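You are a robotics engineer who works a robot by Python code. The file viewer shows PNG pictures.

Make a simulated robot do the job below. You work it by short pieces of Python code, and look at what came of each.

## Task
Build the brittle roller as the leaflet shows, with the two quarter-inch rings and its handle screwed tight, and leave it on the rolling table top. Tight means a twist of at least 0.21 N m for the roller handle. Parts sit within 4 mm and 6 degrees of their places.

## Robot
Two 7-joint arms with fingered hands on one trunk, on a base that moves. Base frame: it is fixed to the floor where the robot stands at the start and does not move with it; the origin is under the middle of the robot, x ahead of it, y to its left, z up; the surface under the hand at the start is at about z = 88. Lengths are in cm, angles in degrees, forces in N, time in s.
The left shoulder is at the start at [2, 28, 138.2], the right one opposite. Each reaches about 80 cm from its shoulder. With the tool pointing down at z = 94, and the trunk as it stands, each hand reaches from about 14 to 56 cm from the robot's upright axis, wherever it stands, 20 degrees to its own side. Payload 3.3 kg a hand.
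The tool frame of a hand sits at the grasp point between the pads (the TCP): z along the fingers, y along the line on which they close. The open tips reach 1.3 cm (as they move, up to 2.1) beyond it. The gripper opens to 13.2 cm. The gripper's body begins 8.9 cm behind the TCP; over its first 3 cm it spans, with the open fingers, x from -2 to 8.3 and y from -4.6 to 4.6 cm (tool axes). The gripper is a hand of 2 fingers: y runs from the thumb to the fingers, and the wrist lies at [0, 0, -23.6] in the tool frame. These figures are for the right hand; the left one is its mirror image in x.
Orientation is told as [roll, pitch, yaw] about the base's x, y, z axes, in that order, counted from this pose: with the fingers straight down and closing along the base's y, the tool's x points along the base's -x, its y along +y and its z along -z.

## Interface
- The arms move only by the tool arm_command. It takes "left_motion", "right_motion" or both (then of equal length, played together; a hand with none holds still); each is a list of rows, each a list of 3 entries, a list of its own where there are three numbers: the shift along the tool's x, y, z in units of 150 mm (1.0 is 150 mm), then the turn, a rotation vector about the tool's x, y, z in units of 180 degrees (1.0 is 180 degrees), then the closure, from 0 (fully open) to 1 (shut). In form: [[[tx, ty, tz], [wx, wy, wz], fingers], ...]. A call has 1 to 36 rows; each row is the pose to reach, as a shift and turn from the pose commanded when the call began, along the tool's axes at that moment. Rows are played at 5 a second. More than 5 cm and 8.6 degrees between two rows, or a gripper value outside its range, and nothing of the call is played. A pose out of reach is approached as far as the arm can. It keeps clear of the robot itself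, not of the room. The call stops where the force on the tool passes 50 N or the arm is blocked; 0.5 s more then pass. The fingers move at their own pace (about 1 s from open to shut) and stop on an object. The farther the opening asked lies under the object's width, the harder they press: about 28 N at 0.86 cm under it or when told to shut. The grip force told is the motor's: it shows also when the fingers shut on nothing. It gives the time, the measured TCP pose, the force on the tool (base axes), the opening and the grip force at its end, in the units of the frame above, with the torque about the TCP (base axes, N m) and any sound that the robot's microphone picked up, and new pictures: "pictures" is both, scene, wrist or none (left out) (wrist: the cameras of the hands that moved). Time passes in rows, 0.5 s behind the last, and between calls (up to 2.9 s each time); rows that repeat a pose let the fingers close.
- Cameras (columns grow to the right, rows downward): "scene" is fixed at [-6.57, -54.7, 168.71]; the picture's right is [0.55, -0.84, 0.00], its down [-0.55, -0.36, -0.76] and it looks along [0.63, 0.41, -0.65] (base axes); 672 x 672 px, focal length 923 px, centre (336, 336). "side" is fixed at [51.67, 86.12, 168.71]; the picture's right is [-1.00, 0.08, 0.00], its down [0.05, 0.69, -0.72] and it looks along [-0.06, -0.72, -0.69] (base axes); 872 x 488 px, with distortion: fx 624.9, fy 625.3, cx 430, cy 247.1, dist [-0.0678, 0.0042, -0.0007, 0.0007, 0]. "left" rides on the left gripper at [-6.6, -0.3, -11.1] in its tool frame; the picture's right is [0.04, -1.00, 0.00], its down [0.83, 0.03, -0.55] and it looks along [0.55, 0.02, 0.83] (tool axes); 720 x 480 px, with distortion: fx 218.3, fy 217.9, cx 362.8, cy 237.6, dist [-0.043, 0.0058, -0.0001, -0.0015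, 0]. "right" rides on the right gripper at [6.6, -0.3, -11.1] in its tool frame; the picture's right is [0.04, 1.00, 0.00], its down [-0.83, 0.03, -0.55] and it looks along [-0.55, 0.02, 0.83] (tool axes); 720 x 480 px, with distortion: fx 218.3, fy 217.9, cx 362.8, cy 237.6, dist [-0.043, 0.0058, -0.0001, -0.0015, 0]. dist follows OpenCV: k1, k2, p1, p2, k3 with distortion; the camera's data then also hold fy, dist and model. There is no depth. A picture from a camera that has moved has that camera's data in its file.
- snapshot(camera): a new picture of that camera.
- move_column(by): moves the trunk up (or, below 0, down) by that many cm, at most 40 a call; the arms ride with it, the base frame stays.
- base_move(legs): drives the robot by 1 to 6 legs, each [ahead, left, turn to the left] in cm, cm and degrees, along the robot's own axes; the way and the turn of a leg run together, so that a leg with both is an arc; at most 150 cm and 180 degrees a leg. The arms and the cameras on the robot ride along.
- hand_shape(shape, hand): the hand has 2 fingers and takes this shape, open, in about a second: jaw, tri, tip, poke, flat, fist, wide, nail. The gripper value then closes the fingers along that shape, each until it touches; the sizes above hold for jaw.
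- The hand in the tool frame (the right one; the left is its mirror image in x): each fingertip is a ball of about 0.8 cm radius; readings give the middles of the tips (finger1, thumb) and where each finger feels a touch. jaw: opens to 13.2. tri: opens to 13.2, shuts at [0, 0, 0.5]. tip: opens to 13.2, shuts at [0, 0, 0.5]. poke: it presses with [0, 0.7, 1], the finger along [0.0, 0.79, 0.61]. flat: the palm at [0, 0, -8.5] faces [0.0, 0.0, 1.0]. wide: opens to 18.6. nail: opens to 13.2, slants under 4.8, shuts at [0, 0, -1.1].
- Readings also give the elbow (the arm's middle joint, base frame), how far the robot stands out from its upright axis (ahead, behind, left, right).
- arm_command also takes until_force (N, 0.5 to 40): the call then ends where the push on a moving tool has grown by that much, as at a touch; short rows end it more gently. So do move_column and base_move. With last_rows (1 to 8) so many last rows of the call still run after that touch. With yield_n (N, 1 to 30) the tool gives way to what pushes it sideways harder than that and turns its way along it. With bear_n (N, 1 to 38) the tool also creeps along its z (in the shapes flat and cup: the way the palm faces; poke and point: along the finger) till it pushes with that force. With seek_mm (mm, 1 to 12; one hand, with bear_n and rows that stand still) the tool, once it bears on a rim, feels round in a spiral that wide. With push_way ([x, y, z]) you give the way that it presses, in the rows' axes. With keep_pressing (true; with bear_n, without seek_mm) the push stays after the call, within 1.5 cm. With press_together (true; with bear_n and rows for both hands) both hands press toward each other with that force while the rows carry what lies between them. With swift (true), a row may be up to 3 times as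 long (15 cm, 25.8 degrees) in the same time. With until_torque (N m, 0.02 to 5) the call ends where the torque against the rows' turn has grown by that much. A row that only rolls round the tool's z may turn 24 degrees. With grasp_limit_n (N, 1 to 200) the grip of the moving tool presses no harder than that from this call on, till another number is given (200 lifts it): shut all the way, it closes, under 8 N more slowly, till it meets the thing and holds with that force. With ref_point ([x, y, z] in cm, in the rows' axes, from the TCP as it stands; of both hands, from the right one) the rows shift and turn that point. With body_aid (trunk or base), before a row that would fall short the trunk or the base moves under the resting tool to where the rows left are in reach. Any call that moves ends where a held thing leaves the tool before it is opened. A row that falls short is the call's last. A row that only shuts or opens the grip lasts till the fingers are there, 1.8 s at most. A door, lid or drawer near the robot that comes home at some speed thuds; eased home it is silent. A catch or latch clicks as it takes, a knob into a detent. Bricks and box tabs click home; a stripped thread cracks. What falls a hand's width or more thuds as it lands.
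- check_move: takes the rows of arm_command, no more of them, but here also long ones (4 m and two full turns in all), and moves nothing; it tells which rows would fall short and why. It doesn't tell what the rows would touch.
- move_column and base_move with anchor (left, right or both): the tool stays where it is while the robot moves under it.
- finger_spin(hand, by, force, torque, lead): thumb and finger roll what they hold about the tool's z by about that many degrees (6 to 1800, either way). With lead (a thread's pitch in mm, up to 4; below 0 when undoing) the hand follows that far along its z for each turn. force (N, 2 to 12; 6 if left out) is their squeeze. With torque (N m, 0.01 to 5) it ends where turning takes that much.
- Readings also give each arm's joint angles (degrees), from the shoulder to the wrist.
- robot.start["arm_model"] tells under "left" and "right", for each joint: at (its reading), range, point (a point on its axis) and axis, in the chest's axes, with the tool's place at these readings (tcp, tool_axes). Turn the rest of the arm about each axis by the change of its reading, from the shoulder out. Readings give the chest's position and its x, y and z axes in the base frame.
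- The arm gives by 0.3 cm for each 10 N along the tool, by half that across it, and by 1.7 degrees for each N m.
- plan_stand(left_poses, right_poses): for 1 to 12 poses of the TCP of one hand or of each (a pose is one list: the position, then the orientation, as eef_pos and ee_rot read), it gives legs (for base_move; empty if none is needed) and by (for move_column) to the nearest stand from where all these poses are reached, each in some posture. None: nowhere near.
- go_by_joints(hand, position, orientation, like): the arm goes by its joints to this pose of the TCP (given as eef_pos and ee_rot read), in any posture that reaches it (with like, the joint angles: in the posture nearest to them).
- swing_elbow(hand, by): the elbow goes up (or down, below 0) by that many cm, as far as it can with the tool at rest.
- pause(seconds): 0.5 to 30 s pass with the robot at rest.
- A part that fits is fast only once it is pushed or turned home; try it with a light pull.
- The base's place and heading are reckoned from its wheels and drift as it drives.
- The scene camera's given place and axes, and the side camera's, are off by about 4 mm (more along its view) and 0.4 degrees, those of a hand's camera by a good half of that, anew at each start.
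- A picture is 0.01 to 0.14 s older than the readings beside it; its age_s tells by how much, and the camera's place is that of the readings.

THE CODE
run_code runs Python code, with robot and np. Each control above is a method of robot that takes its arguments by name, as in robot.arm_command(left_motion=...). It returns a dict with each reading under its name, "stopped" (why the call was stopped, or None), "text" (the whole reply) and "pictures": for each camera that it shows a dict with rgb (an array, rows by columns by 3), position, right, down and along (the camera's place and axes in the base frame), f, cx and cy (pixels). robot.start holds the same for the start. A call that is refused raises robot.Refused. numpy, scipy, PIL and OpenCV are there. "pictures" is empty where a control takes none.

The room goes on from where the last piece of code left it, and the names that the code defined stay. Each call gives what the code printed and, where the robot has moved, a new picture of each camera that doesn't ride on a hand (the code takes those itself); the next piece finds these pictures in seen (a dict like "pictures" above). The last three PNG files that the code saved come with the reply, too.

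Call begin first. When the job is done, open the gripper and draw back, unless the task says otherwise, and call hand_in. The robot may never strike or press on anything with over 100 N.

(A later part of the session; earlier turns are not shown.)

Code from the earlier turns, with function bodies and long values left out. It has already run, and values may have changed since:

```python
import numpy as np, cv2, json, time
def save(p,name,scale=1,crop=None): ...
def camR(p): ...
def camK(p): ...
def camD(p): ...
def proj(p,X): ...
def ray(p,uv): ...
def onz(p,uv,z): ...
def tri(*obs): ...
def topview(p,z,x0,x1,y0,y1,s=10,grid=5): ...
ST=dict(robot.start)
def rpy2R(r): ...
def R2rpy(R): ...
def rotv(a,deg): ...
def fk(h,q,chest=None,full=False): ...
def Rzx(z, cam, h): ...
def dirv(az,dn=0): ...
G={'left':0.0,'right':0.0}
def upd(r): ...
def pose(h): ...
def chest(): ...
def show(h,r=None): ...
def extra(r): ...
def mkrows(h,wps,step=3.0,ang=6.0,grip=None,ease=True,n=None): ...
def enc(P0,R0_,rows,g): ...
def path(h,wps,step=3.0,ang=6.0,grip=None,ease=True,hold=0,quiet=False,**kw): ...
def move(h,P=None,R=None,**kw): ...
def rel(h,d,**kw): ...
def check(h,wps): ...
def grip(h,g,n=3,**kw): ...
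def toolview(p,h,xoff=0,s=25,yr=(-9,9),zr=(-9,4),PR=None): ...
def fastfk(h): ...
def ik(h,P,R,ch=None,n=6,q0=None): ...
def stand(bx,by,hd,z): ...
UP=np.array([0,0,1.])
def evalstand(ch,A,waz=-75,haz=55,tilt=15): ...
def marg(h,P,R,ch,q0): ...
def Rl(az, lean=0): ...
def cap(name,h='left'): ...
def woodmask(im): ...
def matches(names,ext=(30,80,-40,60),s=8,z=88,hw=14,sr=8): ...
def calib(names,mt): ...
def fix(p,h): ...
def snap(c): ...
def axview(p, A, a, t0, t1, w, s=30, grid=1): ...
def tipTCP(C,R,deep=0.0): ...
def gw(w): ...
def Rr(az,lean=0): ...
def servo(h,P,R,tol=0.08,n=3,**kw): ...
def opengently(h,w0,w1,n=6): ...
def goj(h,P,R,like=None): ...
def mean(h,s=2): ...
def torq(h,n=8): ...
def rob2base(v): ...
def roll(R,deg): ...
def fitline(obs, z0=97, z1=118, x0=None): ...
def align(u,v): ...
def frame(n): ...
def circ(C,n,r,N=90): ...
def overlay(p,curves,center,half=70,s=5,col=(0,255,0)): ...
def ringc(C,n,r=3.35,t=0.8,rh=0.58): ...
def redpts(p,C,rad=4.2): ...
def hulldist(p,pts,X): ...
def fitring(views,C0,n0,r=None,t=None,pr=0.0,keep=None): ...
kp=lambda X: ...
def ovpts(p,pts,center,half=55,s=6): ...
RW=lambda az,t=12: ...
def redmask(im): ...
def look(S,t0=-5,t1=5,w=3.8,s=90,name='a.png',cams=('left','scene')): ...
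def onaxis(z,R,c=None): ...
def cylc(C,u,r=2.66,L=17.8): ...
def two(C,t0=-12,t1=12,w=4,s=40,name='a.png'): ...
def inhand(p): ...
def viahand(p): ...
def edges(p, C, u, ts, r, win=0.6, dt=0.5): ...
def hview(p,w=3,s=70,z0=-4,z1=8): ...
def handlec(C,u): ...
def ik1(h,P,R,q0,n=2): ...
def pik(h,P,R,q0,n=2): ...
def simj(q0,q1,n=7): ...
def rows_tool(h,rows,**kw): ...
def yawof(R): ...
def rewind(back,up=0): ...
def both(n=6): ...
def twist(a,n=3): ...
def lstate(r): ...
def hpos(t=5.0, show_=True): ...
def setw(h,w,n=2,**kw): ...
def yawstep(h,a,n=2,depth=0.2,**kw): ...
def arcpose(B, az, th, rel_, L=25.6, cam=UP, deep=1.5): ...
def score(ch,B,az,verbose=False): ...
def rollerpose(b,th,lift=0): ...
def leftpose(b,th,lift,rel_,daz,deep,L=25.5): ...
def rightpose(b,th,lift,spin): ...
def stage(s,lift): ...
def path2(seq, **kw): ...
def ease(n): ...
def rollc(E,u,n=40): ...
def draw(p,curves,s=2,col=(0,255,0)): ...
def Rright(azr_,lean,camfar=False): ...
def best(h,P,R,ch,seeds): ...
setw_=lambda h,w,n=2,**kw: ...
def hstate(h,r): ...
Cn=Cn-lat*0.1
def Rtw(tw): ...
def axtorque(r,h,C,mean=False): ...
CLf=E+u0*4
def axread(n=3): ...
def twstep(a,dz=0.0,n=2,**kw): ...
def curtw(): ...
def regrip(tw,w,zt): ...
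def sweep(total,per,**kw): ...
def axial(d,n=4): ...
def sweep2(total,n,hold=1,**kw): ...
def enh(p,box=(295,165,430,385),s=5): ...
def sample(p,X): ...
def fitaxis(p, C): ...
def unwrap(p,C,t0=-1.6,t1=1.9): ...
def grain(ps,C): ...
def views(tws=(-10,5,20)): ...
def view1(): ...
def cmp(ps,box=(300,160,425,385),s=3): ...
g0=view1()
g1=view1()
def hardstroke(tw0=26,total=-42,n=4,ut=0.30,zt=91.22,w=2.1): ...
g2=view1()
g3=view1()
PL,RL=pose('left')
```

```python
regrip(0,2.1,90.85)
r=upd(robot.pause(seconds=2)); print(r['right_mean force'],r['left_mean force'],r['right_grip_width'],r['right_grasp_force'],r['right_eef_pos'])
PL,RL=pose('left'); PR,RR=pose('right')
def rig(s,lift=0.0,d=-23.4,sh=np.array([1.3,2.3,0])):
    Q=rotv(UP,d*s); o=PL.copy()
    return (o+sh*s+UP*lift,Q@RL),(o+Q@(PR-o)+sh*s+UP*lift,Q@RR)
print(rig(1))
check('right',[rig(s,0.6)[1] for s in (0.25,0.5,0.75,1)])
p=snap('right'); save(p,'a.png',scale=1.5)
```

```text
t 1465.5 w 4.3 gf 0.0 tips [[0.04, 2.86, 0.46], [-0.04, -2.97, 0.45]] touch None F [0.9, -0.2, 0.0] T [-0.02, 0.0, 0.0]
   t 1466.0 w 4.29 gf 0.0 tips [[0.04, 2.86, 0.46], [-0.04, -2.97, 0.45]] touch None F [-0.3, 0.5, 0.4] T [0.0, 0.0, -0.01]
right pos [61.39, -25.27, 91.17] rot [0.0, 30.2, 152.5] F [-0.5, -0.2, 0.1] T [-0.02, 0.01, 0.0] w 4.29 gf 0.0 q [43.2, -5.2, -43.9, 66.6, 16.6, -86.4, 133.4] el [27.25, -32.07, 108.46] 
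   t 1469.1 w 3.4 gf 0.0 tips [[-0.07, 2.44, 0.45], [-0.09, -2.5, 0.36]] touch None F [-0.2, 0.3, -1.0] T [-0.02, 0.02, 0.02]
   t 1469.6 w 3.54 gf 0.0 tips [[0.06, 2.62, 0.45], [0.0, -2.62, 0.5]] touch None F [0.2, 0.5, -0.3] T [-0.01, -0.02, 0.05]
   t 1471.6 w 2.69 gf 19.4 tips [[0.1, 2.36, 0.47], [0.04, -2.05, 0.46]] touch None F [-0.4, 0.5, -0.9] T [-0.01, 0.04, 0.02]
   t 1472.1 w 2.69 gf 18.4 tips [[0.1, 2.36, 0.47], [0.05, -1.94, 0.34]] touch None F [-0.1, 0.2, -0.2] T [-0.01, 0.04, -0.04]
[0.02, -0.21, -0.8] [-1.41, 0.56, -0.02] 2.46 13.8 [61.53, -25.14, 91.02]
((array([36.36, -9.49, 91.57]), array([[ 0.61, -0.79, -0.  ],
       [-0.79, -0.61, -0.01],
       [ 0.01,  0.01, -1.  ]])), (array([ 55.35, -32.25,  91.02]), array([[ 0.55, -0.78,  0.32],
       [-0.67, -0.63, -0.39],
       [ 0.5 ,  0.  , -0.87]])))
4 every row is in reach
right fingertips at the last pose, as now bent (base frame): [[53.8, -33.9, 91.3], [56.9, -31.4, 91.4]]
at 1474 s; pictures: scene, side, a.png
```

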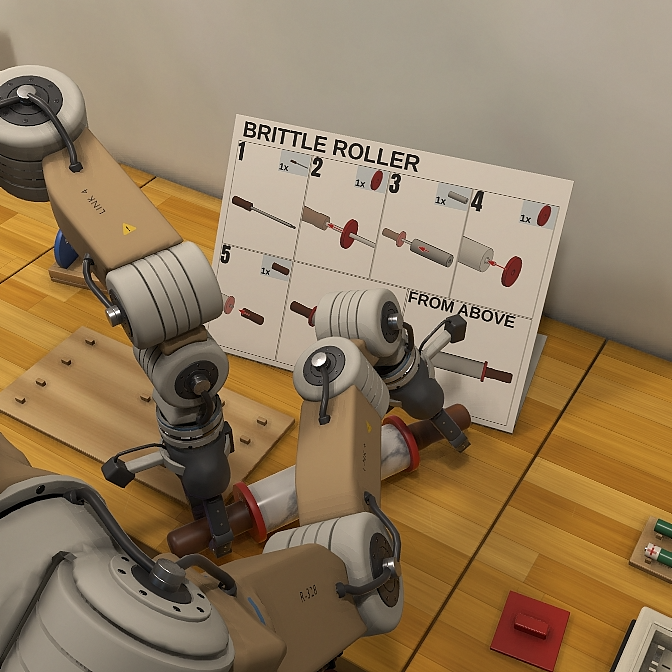

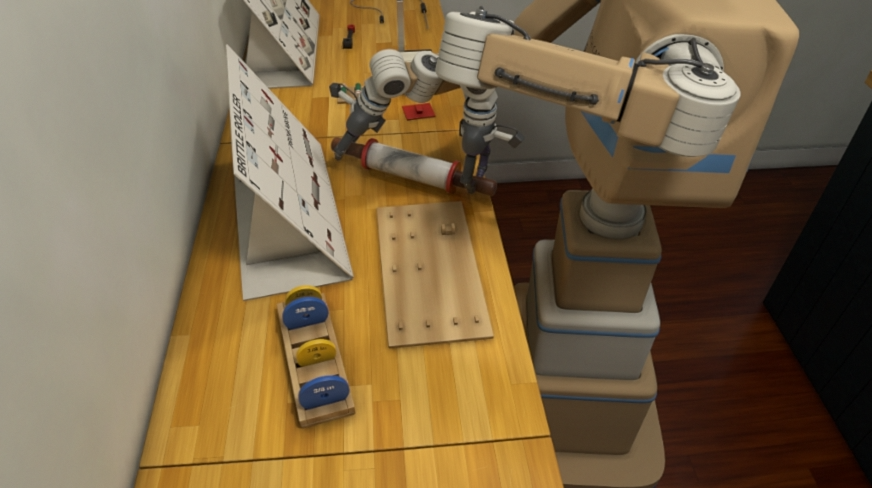

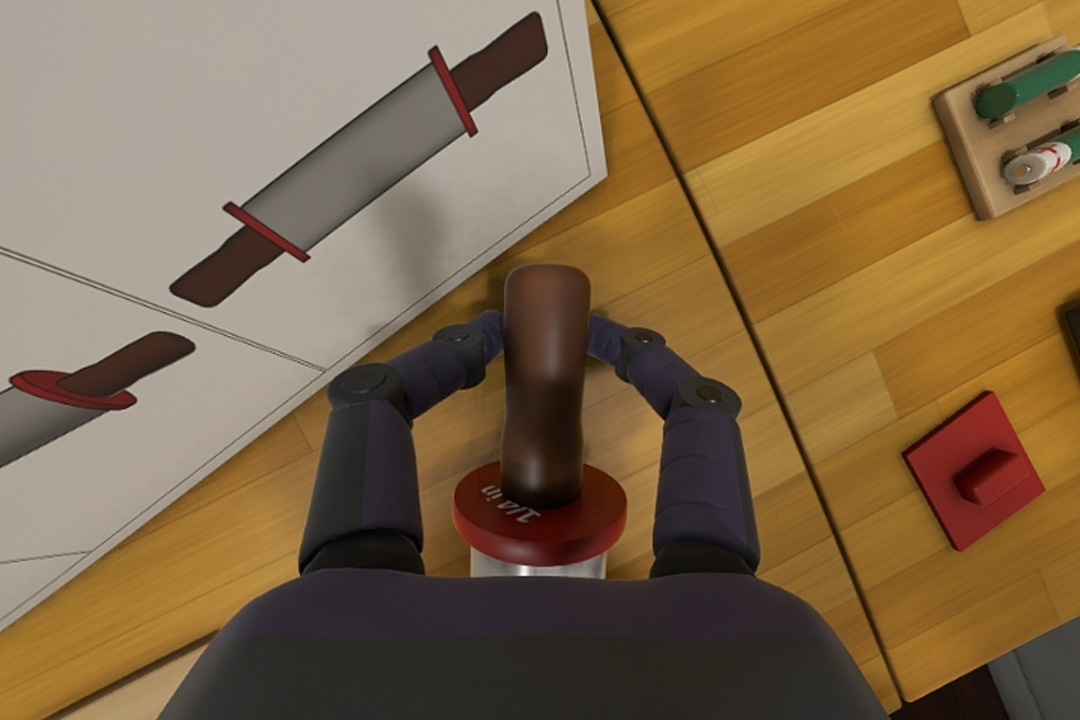

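```python
r=path2([rig(0,0.6*k/3) for k in (1,2,3)])
r=upd(robot.pause(seconds=1.5)); print(r['right_mean force'],r['left_mean force'],r['right_grip_width'],r['right_grasp_force'],r['left_grasp_force'],r['left_ft_torque'],r['right_ft_torque'])
```

```text
| left joints allow a turn about the tool's z of: [20.0, -90.0]
   | right joints allow a turn about the tool's z of: [60.0, -360.0]
left pos [35.08, -11.72, 92.03] rot [0.4, 0.3, 151.2] F [-0.4, 0.2, -7.3] T [-0.02, 0.04, 0.07] w 2.66 gf 28.0 q [95.9, -16.4, -108.8, 90.9, -69.2, 4.3, 87.2] el [39.17, 7.21, 129.71] 
right pos [61.42, -25.18, 91.77] rot [0.0, 30.1, 152.5] F [1.0, -0.6, -6.1] T [0.04, -0.01, 0.0] w 2.37 gf 8.8 q [43.6, -5.2, -44.0, 67.3, 16.8, -87.4, 133.3] el [27.02, -32.23, 108.33] 
[1.03, -0.51, -5.73] [-0.95, 0.37, -7.16] 2.28 7.3 27.8 [-0.01, -0.02, 0.03] [-0.02, -0.01, -0.03]
at 1477 s; pictures: scene, side
```

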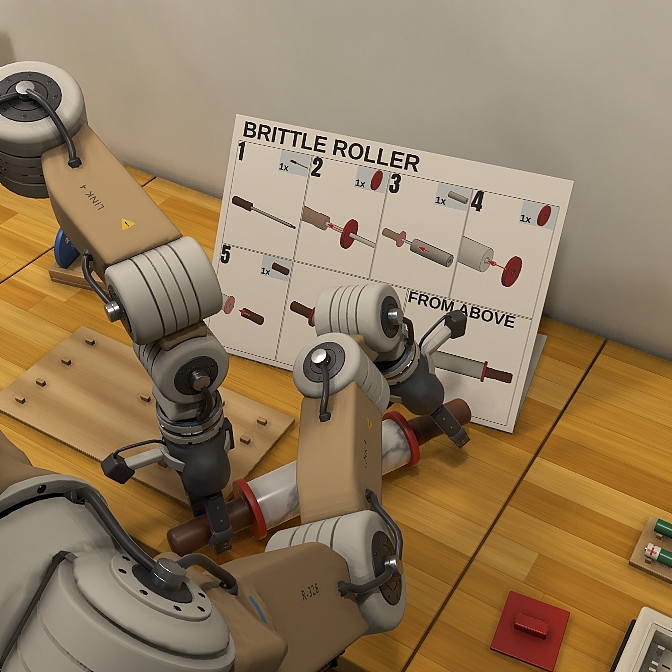

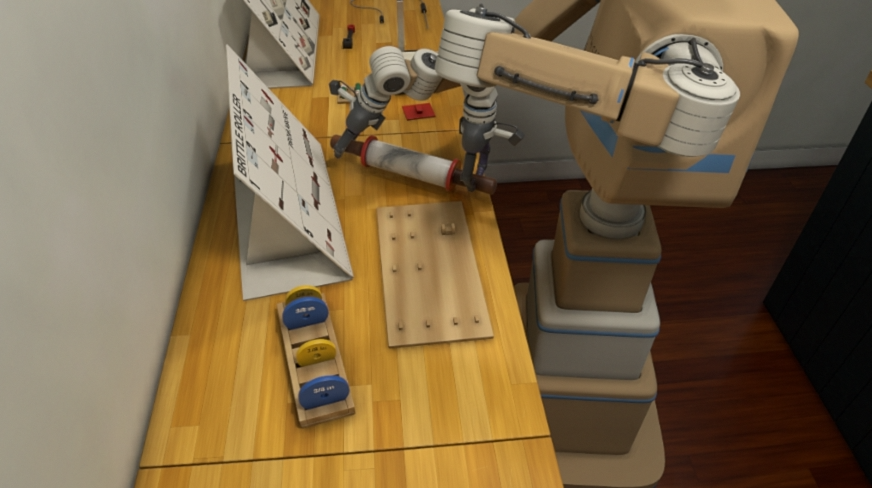

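```python
r=path2([rig(s,0.6) for s in ease(22)],until_force=10)
r=upd(robot.pause(seconds=1)); print(r['right_mean force'],r['left_mean force'],r['right_grip_width'],r['right_grasp_force'],r['left_grasp_force'])
pl=snap('left'); pr=snap('right'); save(np.hstack([pl['rgb'],pr['rgb']]),'a.png')
```

```text
| left joints allow a turn about the tool's z of: [80.0, -110.0]
   | right joints allow a turn about the tool's z of: [60.0, -360.0]
left pos [36.38, -9.29, 92.38] rot [0.4, 0.5, 127.9] F [1.4, -1.7, -7.8] T [0.01, -0.01, 0.04] w 2.51 gf 28.2 q [98.7, -11.8, -111.3, 96.3, -65.7, 5.0, 64.3] el [40.12, 9.33, 130.98] 
right pos [55.34, -32.13, 91.74] rot [0.1, 30.1, 129.4] F [-1.9, 3.0, -5.3] T [0.0, 0.03, 0.02] w 2.31 gf 6.4 q [43.2, 6.5, -55.5, 80.4, 30.4, -103.9, 148.0] el [25.87, -37.6, 107.79] 
[-1.56, 1.57, -5.85] [1.62, -1.37, -7.46] 2.36 8.5 28.1
at 1484 s; pictures: scene, side, a.png
```

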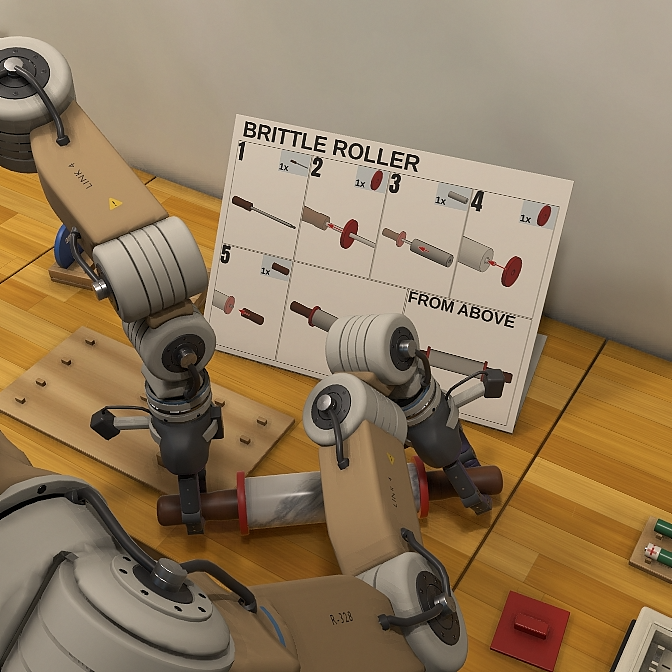

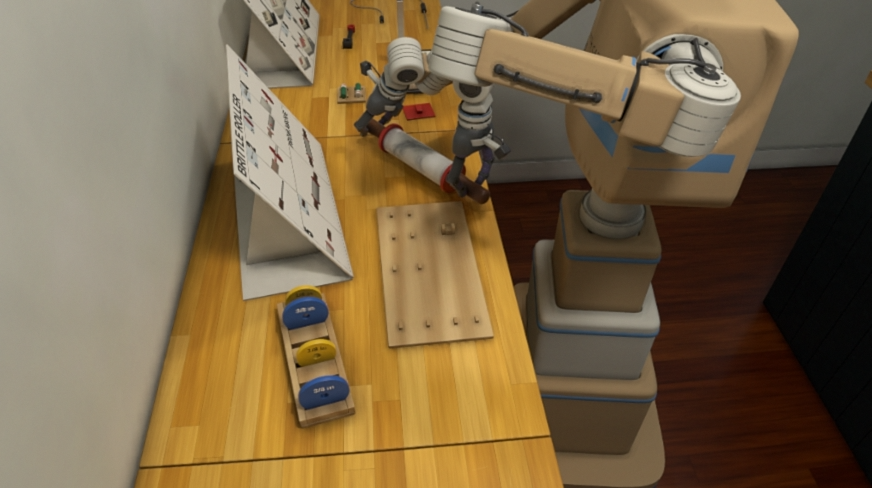

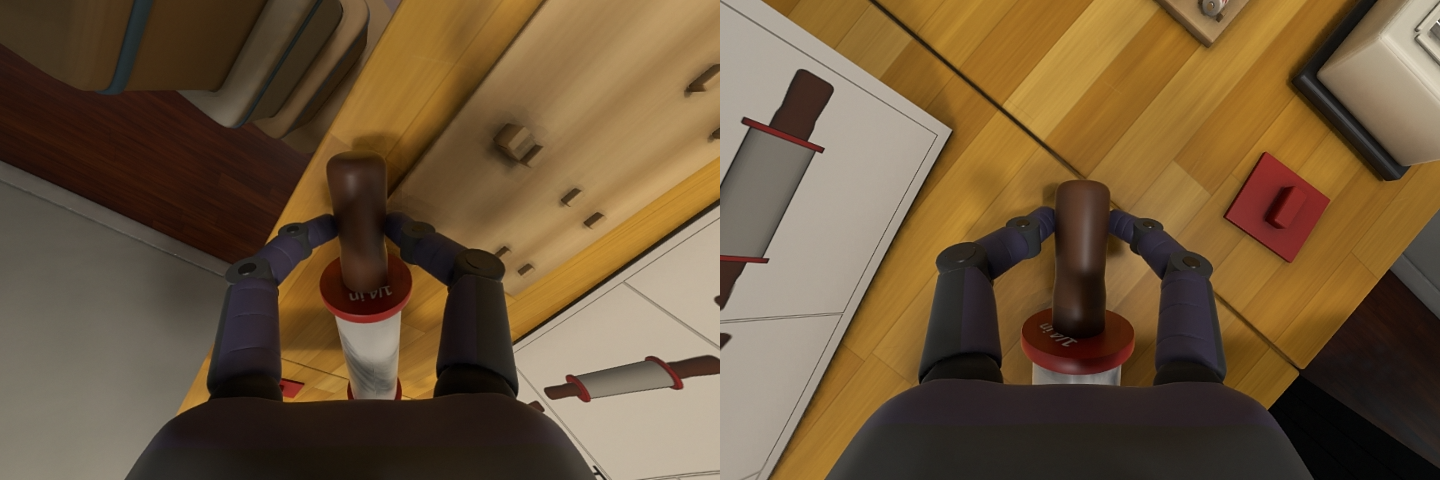

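```python
a=topview(pl,88.7,28,52,-22,2,30,2); b=topview(pr,88,44,74,-44,-20,30,2)
print(a.shape,b.shape)
save(a,'a.png'); save(b,'b.png')
```

```text
(720, 720, 3) (900, 720, 3)
at 1484 s; pictures: a.png, b.png
```

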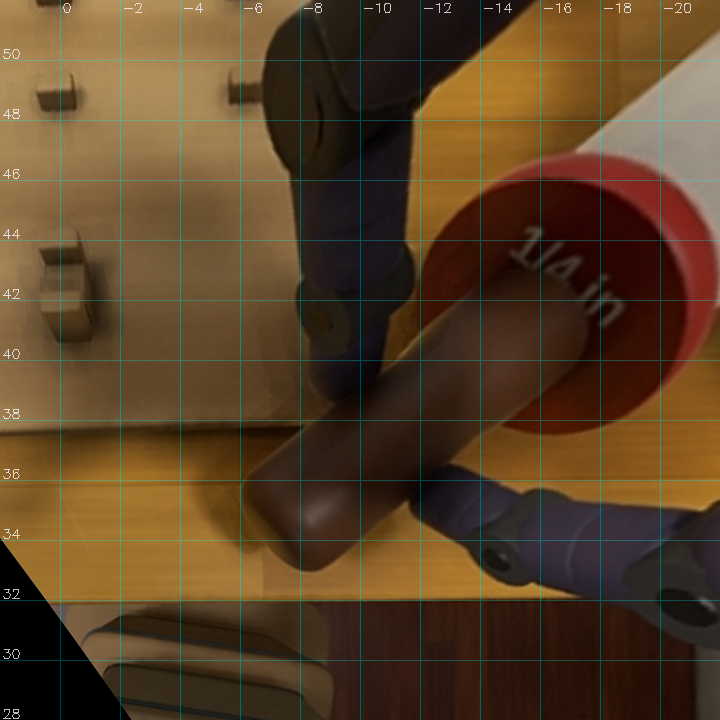

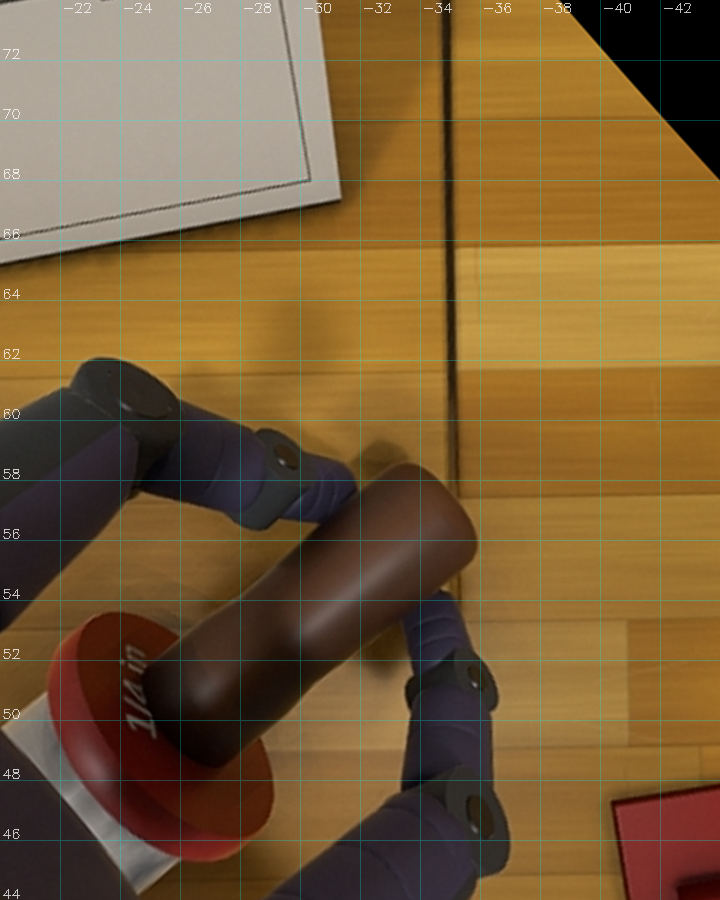

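```python
u1=dirv(-51.0); lat1=np.cross(UP,u1)
PL1,RL1=pose('left'); PR1,RR1=pose('right')
sh=-0.8*u1
r=path2([((PL1+sh*s,RL1),(PR1+sh*s-UP*0.3*s,RR1)) for s in ease(4)])
for i in range(5):
    a,A=pose('left'); b,B=pose('right')
    fl=ST['left_contact_force'][2]; fr=ST['right_contact_force'][2]
    dl=0.25 if fl<-1.5 else 0; dr=0.25 if fr<-1.5 else 0
    if dl==0 and dr==0: break
    r=upd(robot.arm_command(left_motion=enc(a,A,[(a-UP*dl*s,A) for s in (0.5,1)],G['left']),right_motion=enc(b,B,[(b-UP*dr*s,B) for s in (0.5,1)],G['right'])))
    print(r['left_eef_pos'],r['left_contact_force'],r['right_eef_pos'],r['right_contact_force'],r['right_grip_width'],r['stopped'])
r=upd(robot.pause(seconds=1)); print(r['right_mean force'],r['left_mean force'],r['right_grip_width'],r['right_grasp_force'],r['left_grasp_force'])
```

```text
| left joints allow a turn about the tool's z of: [100.0, -110.0]
   | right joints allow a turn about the tool's z of: [60.0, -360.0]
left pos [35.86, -8.73, 92.39] rot [0.4, 0.5, 127.9] F [1.1, -1.2, -6.8] T [0.02, -0.01, 0.02] w 2.53 gf 27.7 q [98.6, -10.9, -111.1, 98.8, -65.9, 3.9, 65.8] el [40.46, 9.73, 130.72] 
right pos [54.9, -31.67, 91.29] rot [0.1, 30.1, 129.4] F [-0.1, 1.2, -4.9] T [0.02, 0.01, -0.02] w 2.36 gf 8.4 q [42.8, 6.4, -56.8, 80.8, 30.8, -104.0, 149.0] el [25.74, -37.35, 107.36] 
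[35.86, -8.79, 92.11] [0.2, -0.7, -7.7] [54.94, -31.68, 91.02] [0.2, 0.9, -6.1] 2.36 None
[35.71, -8.73, 91.88] [0.6, -0.3, -6.8] [54.87, -31.62, 90.92] [-0.2, 0.4, -2.9] 2.39 None
[35.7, -8.85, 91.74] [0.1, 0.3, -4.7] [54.9, -31.62, 90.81] [0.8, 0.0, 1.4] 2.39 None
[35.65, -8.7, 91.61] [-1.9, 1.2, 0.2] [54.95, -31.57, 90.48] [0.3, -1.8, -4.9] 2.22 None
[35.66, -8.7, 91.61] [-1.6, 0.3, 0.7] [54.98, -31.63, 90.49] [0.9, -0.5, -0.4] 2.14 None
[0.49, -0.73, -1.03] [-2.03, 0.54, -0.59] 2.16 2.0 28.3
at 1491 s; pictures: scene, side
```

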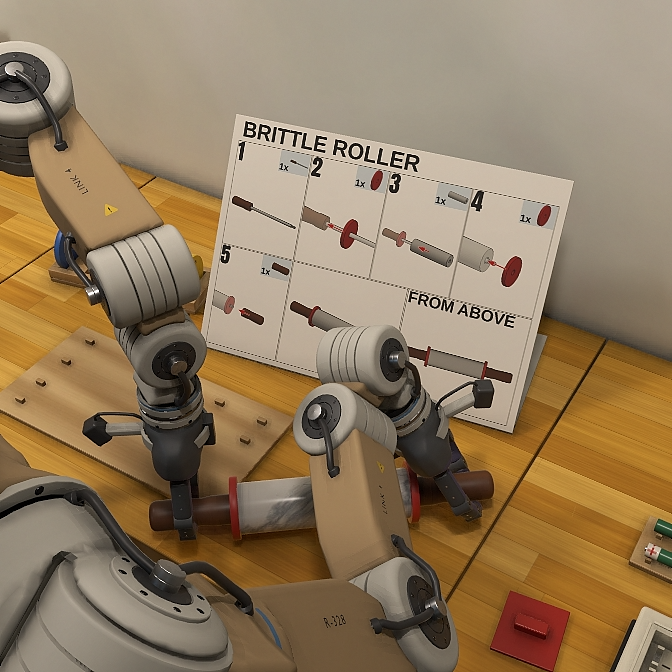

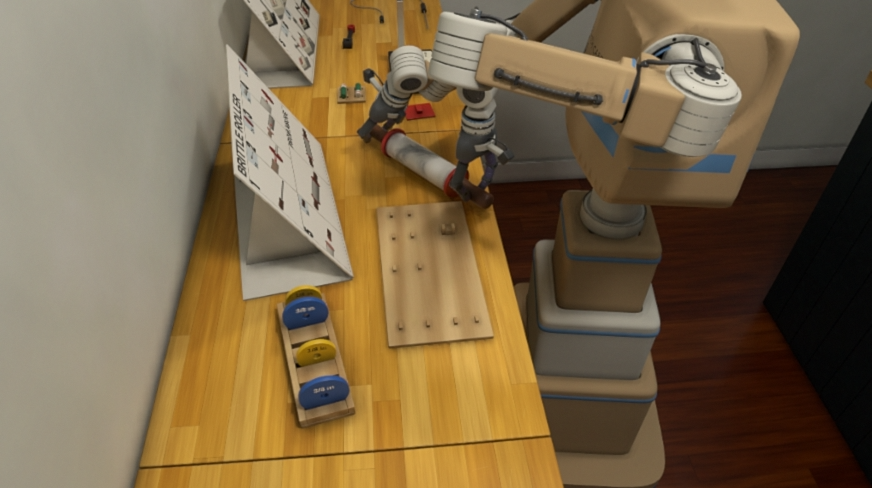

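```python
setw_('right',3.3,2); setw_('right',5.0,2)
P,R=pose('right'); move('right',P+UP*3,R,step=0.6,quiet=True); move('right',P+UP*10+np.array([-1,-3,0]),R,step=2)
r=upd(robot.pause(seconds=0.5)); show('left',r)
pr=snap('right'); save(pr,'a.png',scale=1.5)
sc=snap('scene'); sd=snap('side')
save(sd,'b.png',scale=3,crop=(200,30,420,320))
```

```text
t 1492.5 w 3.31 gf 0.1 tips [[-0.09, 2.4, 0.5], [0.02, -2.46, 0.47]] touch None F [-0.1, 0.2, 0.0] T [0.02, -0.01, 0.0]
   t 1493.0 w 3.31 gf 0.1 tips [[-0.09, 2.4, 0.5], [0.02, -2.46, 0.47]] touch None F [0.0, -0.1, 0.4] T [0.04, 0.04, -0.02]
   t 1493.9 w 4.96 gf 0.1 tips [[-0.02, 3.37, 0.56], [0.01, -3.32, 0.49]] touch None F [0.1, 0.1, 0.4] T [0.0, 0.03, -0.02]
   t 1494.5 w 4.96 gf 0.0 tips [[-0.02, 3.37, 0.56], [0.01, -3.32, 0.49]] touch None F [-1.1, -0.4, 0.0] T [0.0, -0.02, 0.01]
   | right hand out of reach, approached as far as the arm can: row 4 (row 4: joint 6 at its end (1 is at the shoulder); short by 0.4 cm and 0.0 degrees)
   | right joints allow a turn about the tool's z of: [20.0, -340.0]
right pos [54.09, -34.06, 98.85] rot [-0.1, 30.1, 129.4] F [0.6, -0.2, -0.2] T [-0.02, 0.0, 0.0] w 4.95 gf 0.0 q [44.0, 8.9, -44.0, 93.8, 11.1, -115.7, 156.0] el [26.37, -39.38, 108.43] 
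left pos [35.67, -8.7, 91.61] rot [0.4, 0.5, 127.9] F [-0.6, 0.0, -0.2] T [0.01, 0.01, 0.0] w 2.55 gf 28.0 q [97.6, -11.1, -111.8, 98.0, -65.5, 3.3, 65.2] el [40.39, 9.75, 130.55]
at 1498 s; pictures: scene, side, a.png, b.png
```

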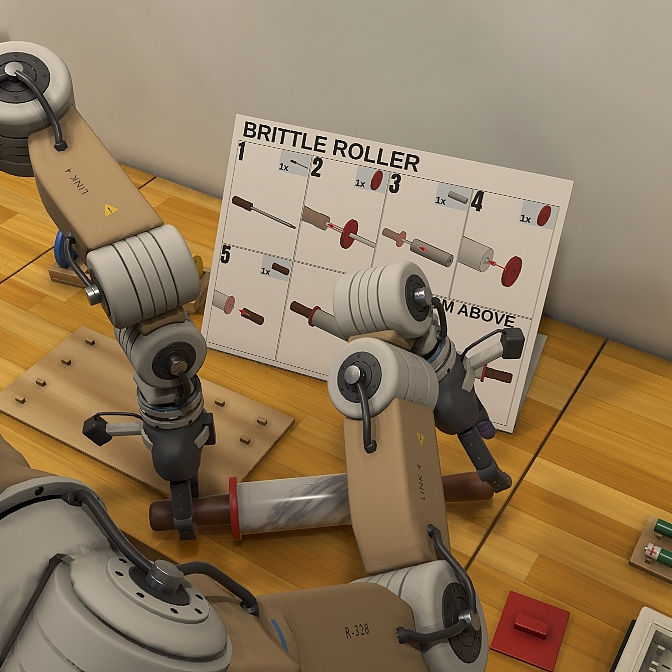

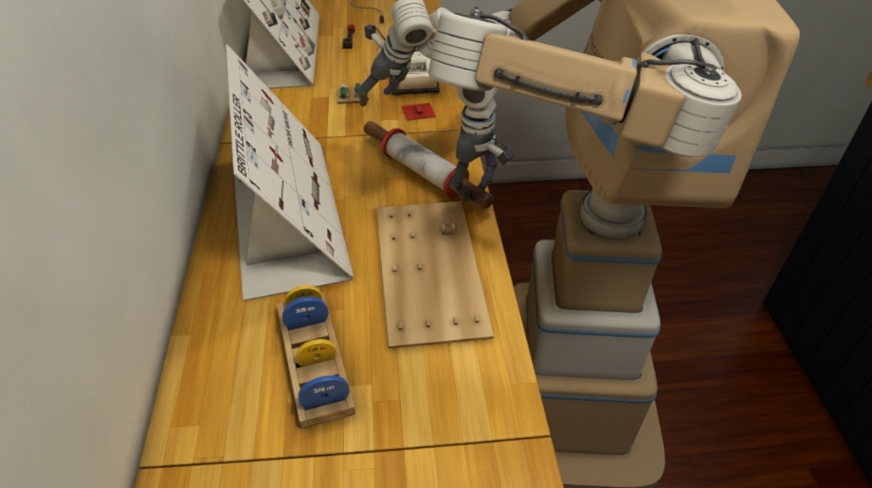

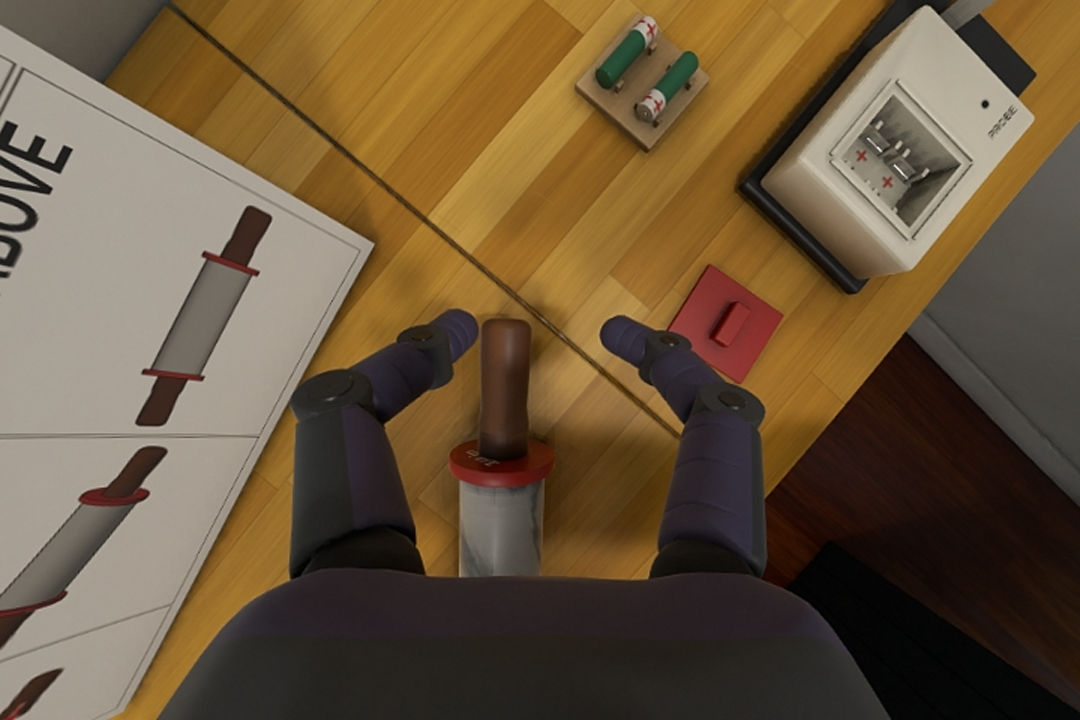

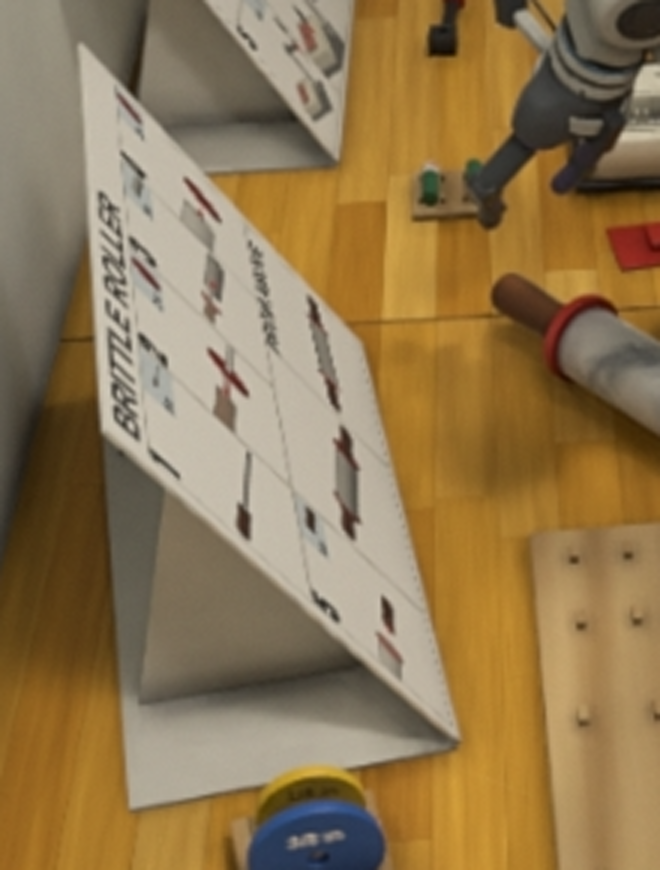

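```python
TR=tri((sc,(573,181)),(sd,(226.5,44.5))); TL_=tri((sc,(236,114)),(sd,(234.5,174.5)))
BR=tri((sc,(513,433)),(sd,(320,143))); BL=tri((sc,(200,345)),(sd,(352.5,277.5)))
print(TR,TL_,BR,BL)
print('BR wrist',onz(pr,(375/1.5,243/1.5),88.3),'scene',onz(sc,(513,433),88.3),'side',onz(sd,(320,143),88.3))
print('BL scene',onz(sc,(200,345),88.3),'side',onz(sd,(352.5,277.5),88.3))
print('rear',onz(sd,(243.5,299),88.2),onz(sc,(546,336),88.2))
s0=robot.start['pictures']['scene']; d0=robot.start['pictures'].get('side')
print('orig BL',onz(sc,(194,349),88.3),'BR',onz(sc,(484,478),88.3))
save(np.hstack([s0['rgb'],sc['rgb']]),'a.png')
if d0 is not None: save(np.hstack([d0['rgb'][20:440,180:520],sd['rgb'][20:440,180:520]]),'b.png',scale=2)
```

```text
(array([ 81.93, -28.36, 114.77]), [array([-0.2,  0.4]), array([-0.1, -0.2])]) (array([ 74.25,  12.84, 114.52]), [array([-0.7,  0.9]), array([-0.7, -0.7])]) (array([ 67.21, -31.42,  89.12]), [array([-0.3,  0.4]), array([-0.2, -0.2])]) (array([59.6,  9.8, 88.6]), [array([-1. ,  0.8]), array([-0.8, -0.5])])
BR wrist [ 67.08 -31.38  88.3 ] scene [ 68.05 -31.19  88.3 ] side [ 67.32 -32.55  88.3 ]
BL scene [60.04 10.04 88.3 ] side [59.48  9.64 88.3 ]
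rear [78.2  13.23 88.2 ] [ 86.71 -27.37  88.2 ]
orig BL [59.  10.2 88.3] BR [ 59.9  -31.38  88.3 ]
at 1498 s; pictures: a.png, b.png
```

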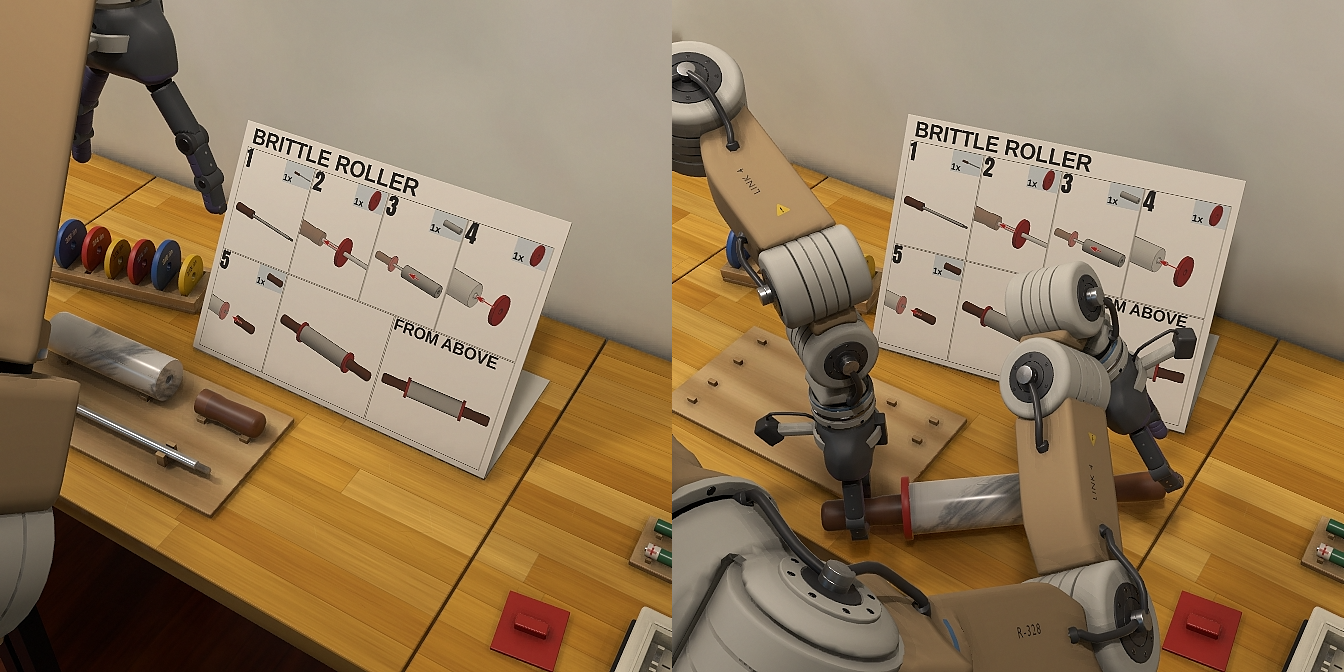

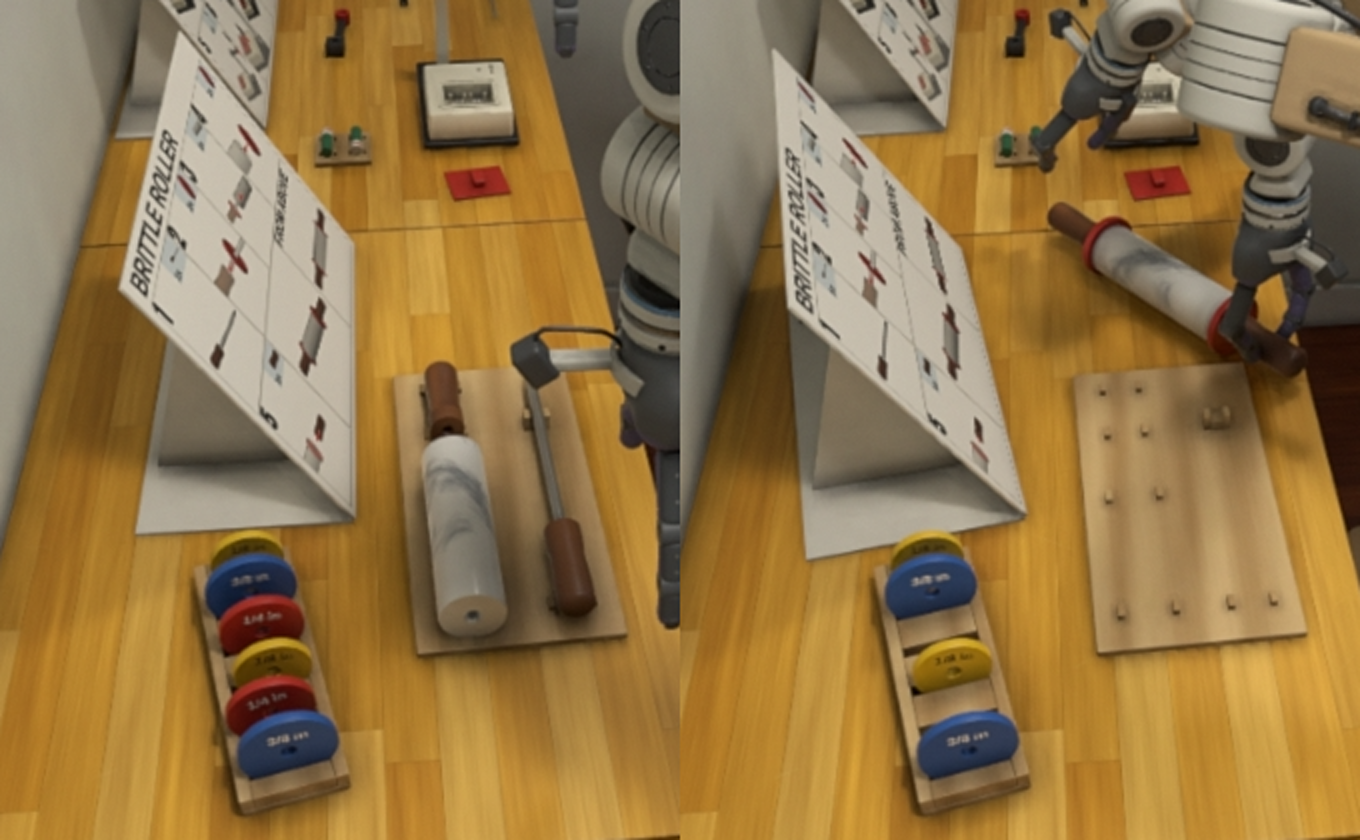

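```python
r=upd(robot.pause(seconds=1.5)); print(r['left_mean force'],r['left_ft_torque'])
opengently('left',2.4,3.4,8)
setw_('left',4.8,2)
p1=snap('left'); r=upd(robot.pause(seconds=8)); p2=snap('left'); print(r.get('left_touch'),r['left_mean force'])
save(np.hstack([p1['rgb'][120:420,240:480],p2['rgb'][120:420,240:480]]),'a.png',scale=2.5)
```

```text
[-1.07, 0.67, -0.44] [0.0, -0.04, 0.04]
   | left joints allow a turn about the tool's z of: [100.0, -110.0]
left pos [35.88, -8.7, 91.59] rot [0.5, 0.5, 127.7] F [0.1, 0.1, 0.7] T [0.01, 0.0, -0.04] w 3.46 gf 0.1 q [97.7, -11.1, -111.8, 98.0, -65.5, 3.4, 65.0] el [40.39, 9.75, 130.55] 
   t 1503.4 w 4.74 gf 0.0 tips [[0.04, 3.23, 0.42], [-0.05, -3.21, 0.48]] touch None F [0.9, -0.2, 0.1] T [-0.01, 0.0, 0.01]
   t 1503.9 w 4.74 gf 0.1 tips [[0.04, 3.23, 0.42], [-0.05, -3.21, 0.48]] touch None F [0.3, -0.1, 0.1] T [-0.01, -0.01, 0.02]
None [0.02, -0.06, 0.09]
at 1512 s; pictures: scene, side, a.png
```

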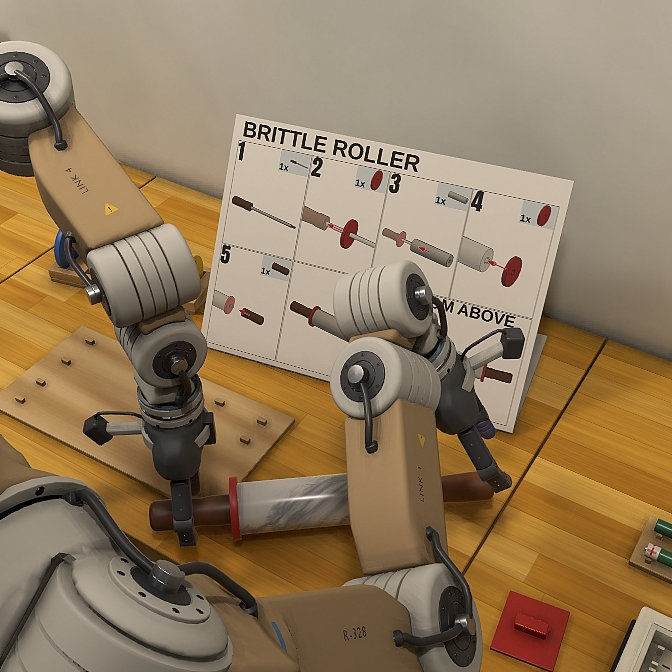

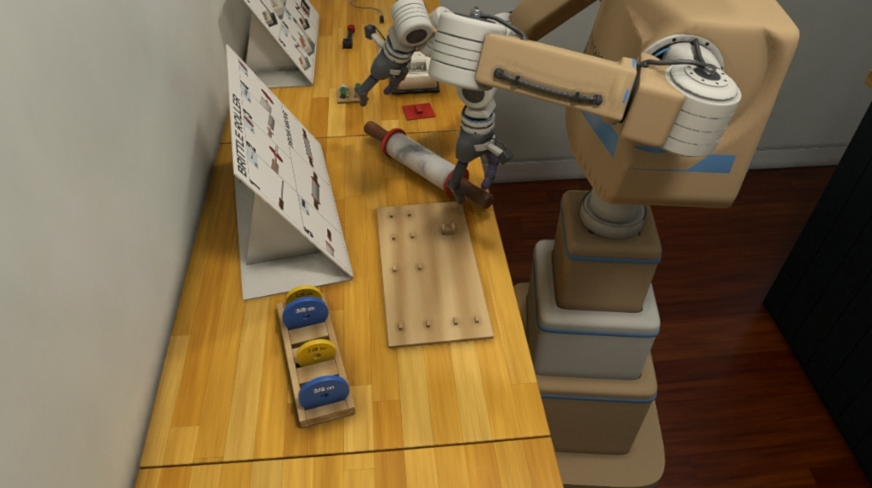

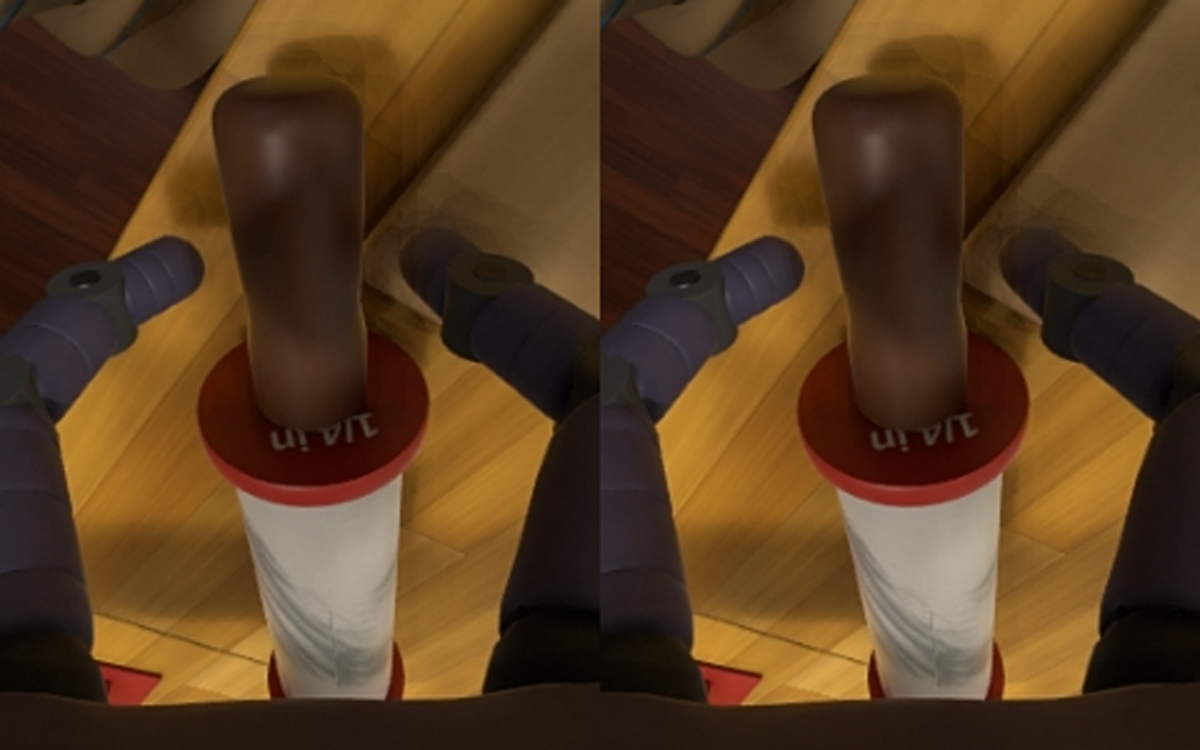

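```python
P,R=pose('left'); move('left',P+UP*3,R,step=0.6,quiet=True); move('left',P+np.array([-1,6,13]),R,step=2.5)
# finger link places in the tool frame, from the wrist picture
Pr_,Rr_=np.array([54.09,-34.06,98.85]),pose('right')[1]
for nm,uv in dict(tipT=(455,330),k2T=(420,345),k1T=(328,395),tipF=(625,338),k2F=(668,347),k1F=(730,410),baseF=(705,565)).items():
    d=Rr_.T@ray(pr,np.array(uv)/1.5); o=Rr_.T@(pr['position']-Pr_); print(nm,(o-d*o[0]/d[0]).round(1))
```

```text
| left joints allow a turn about the tool's z of: [250.0, -100.0]
left pos [34.75, -2.9, 104.68] rot [0.5, 0.5, 127.7] F [-0.2, -0.1, -0.1] T [-0.01, 0.0, -0.03] w 4.74 gf 0.1 q [116.7, 3.0, -98.5, 119.9, -70.0, 18.5, 74.9] el [40.02, 16.64, 140.08] 
tipT [ 0.  -3.4  0. ]
k2T [ 0.  -4.4 -1.2]
k1T [ 0.  -6.1 -4.1]
tipF [ 0.   3.4 -0.2]
k2F [ 0.   4.9 -0.7]
k1F [ 0.   5.7 -4.2]
baseF [-0.   3.1 -8.5]
at 1516 s; pictures: scene, side
```

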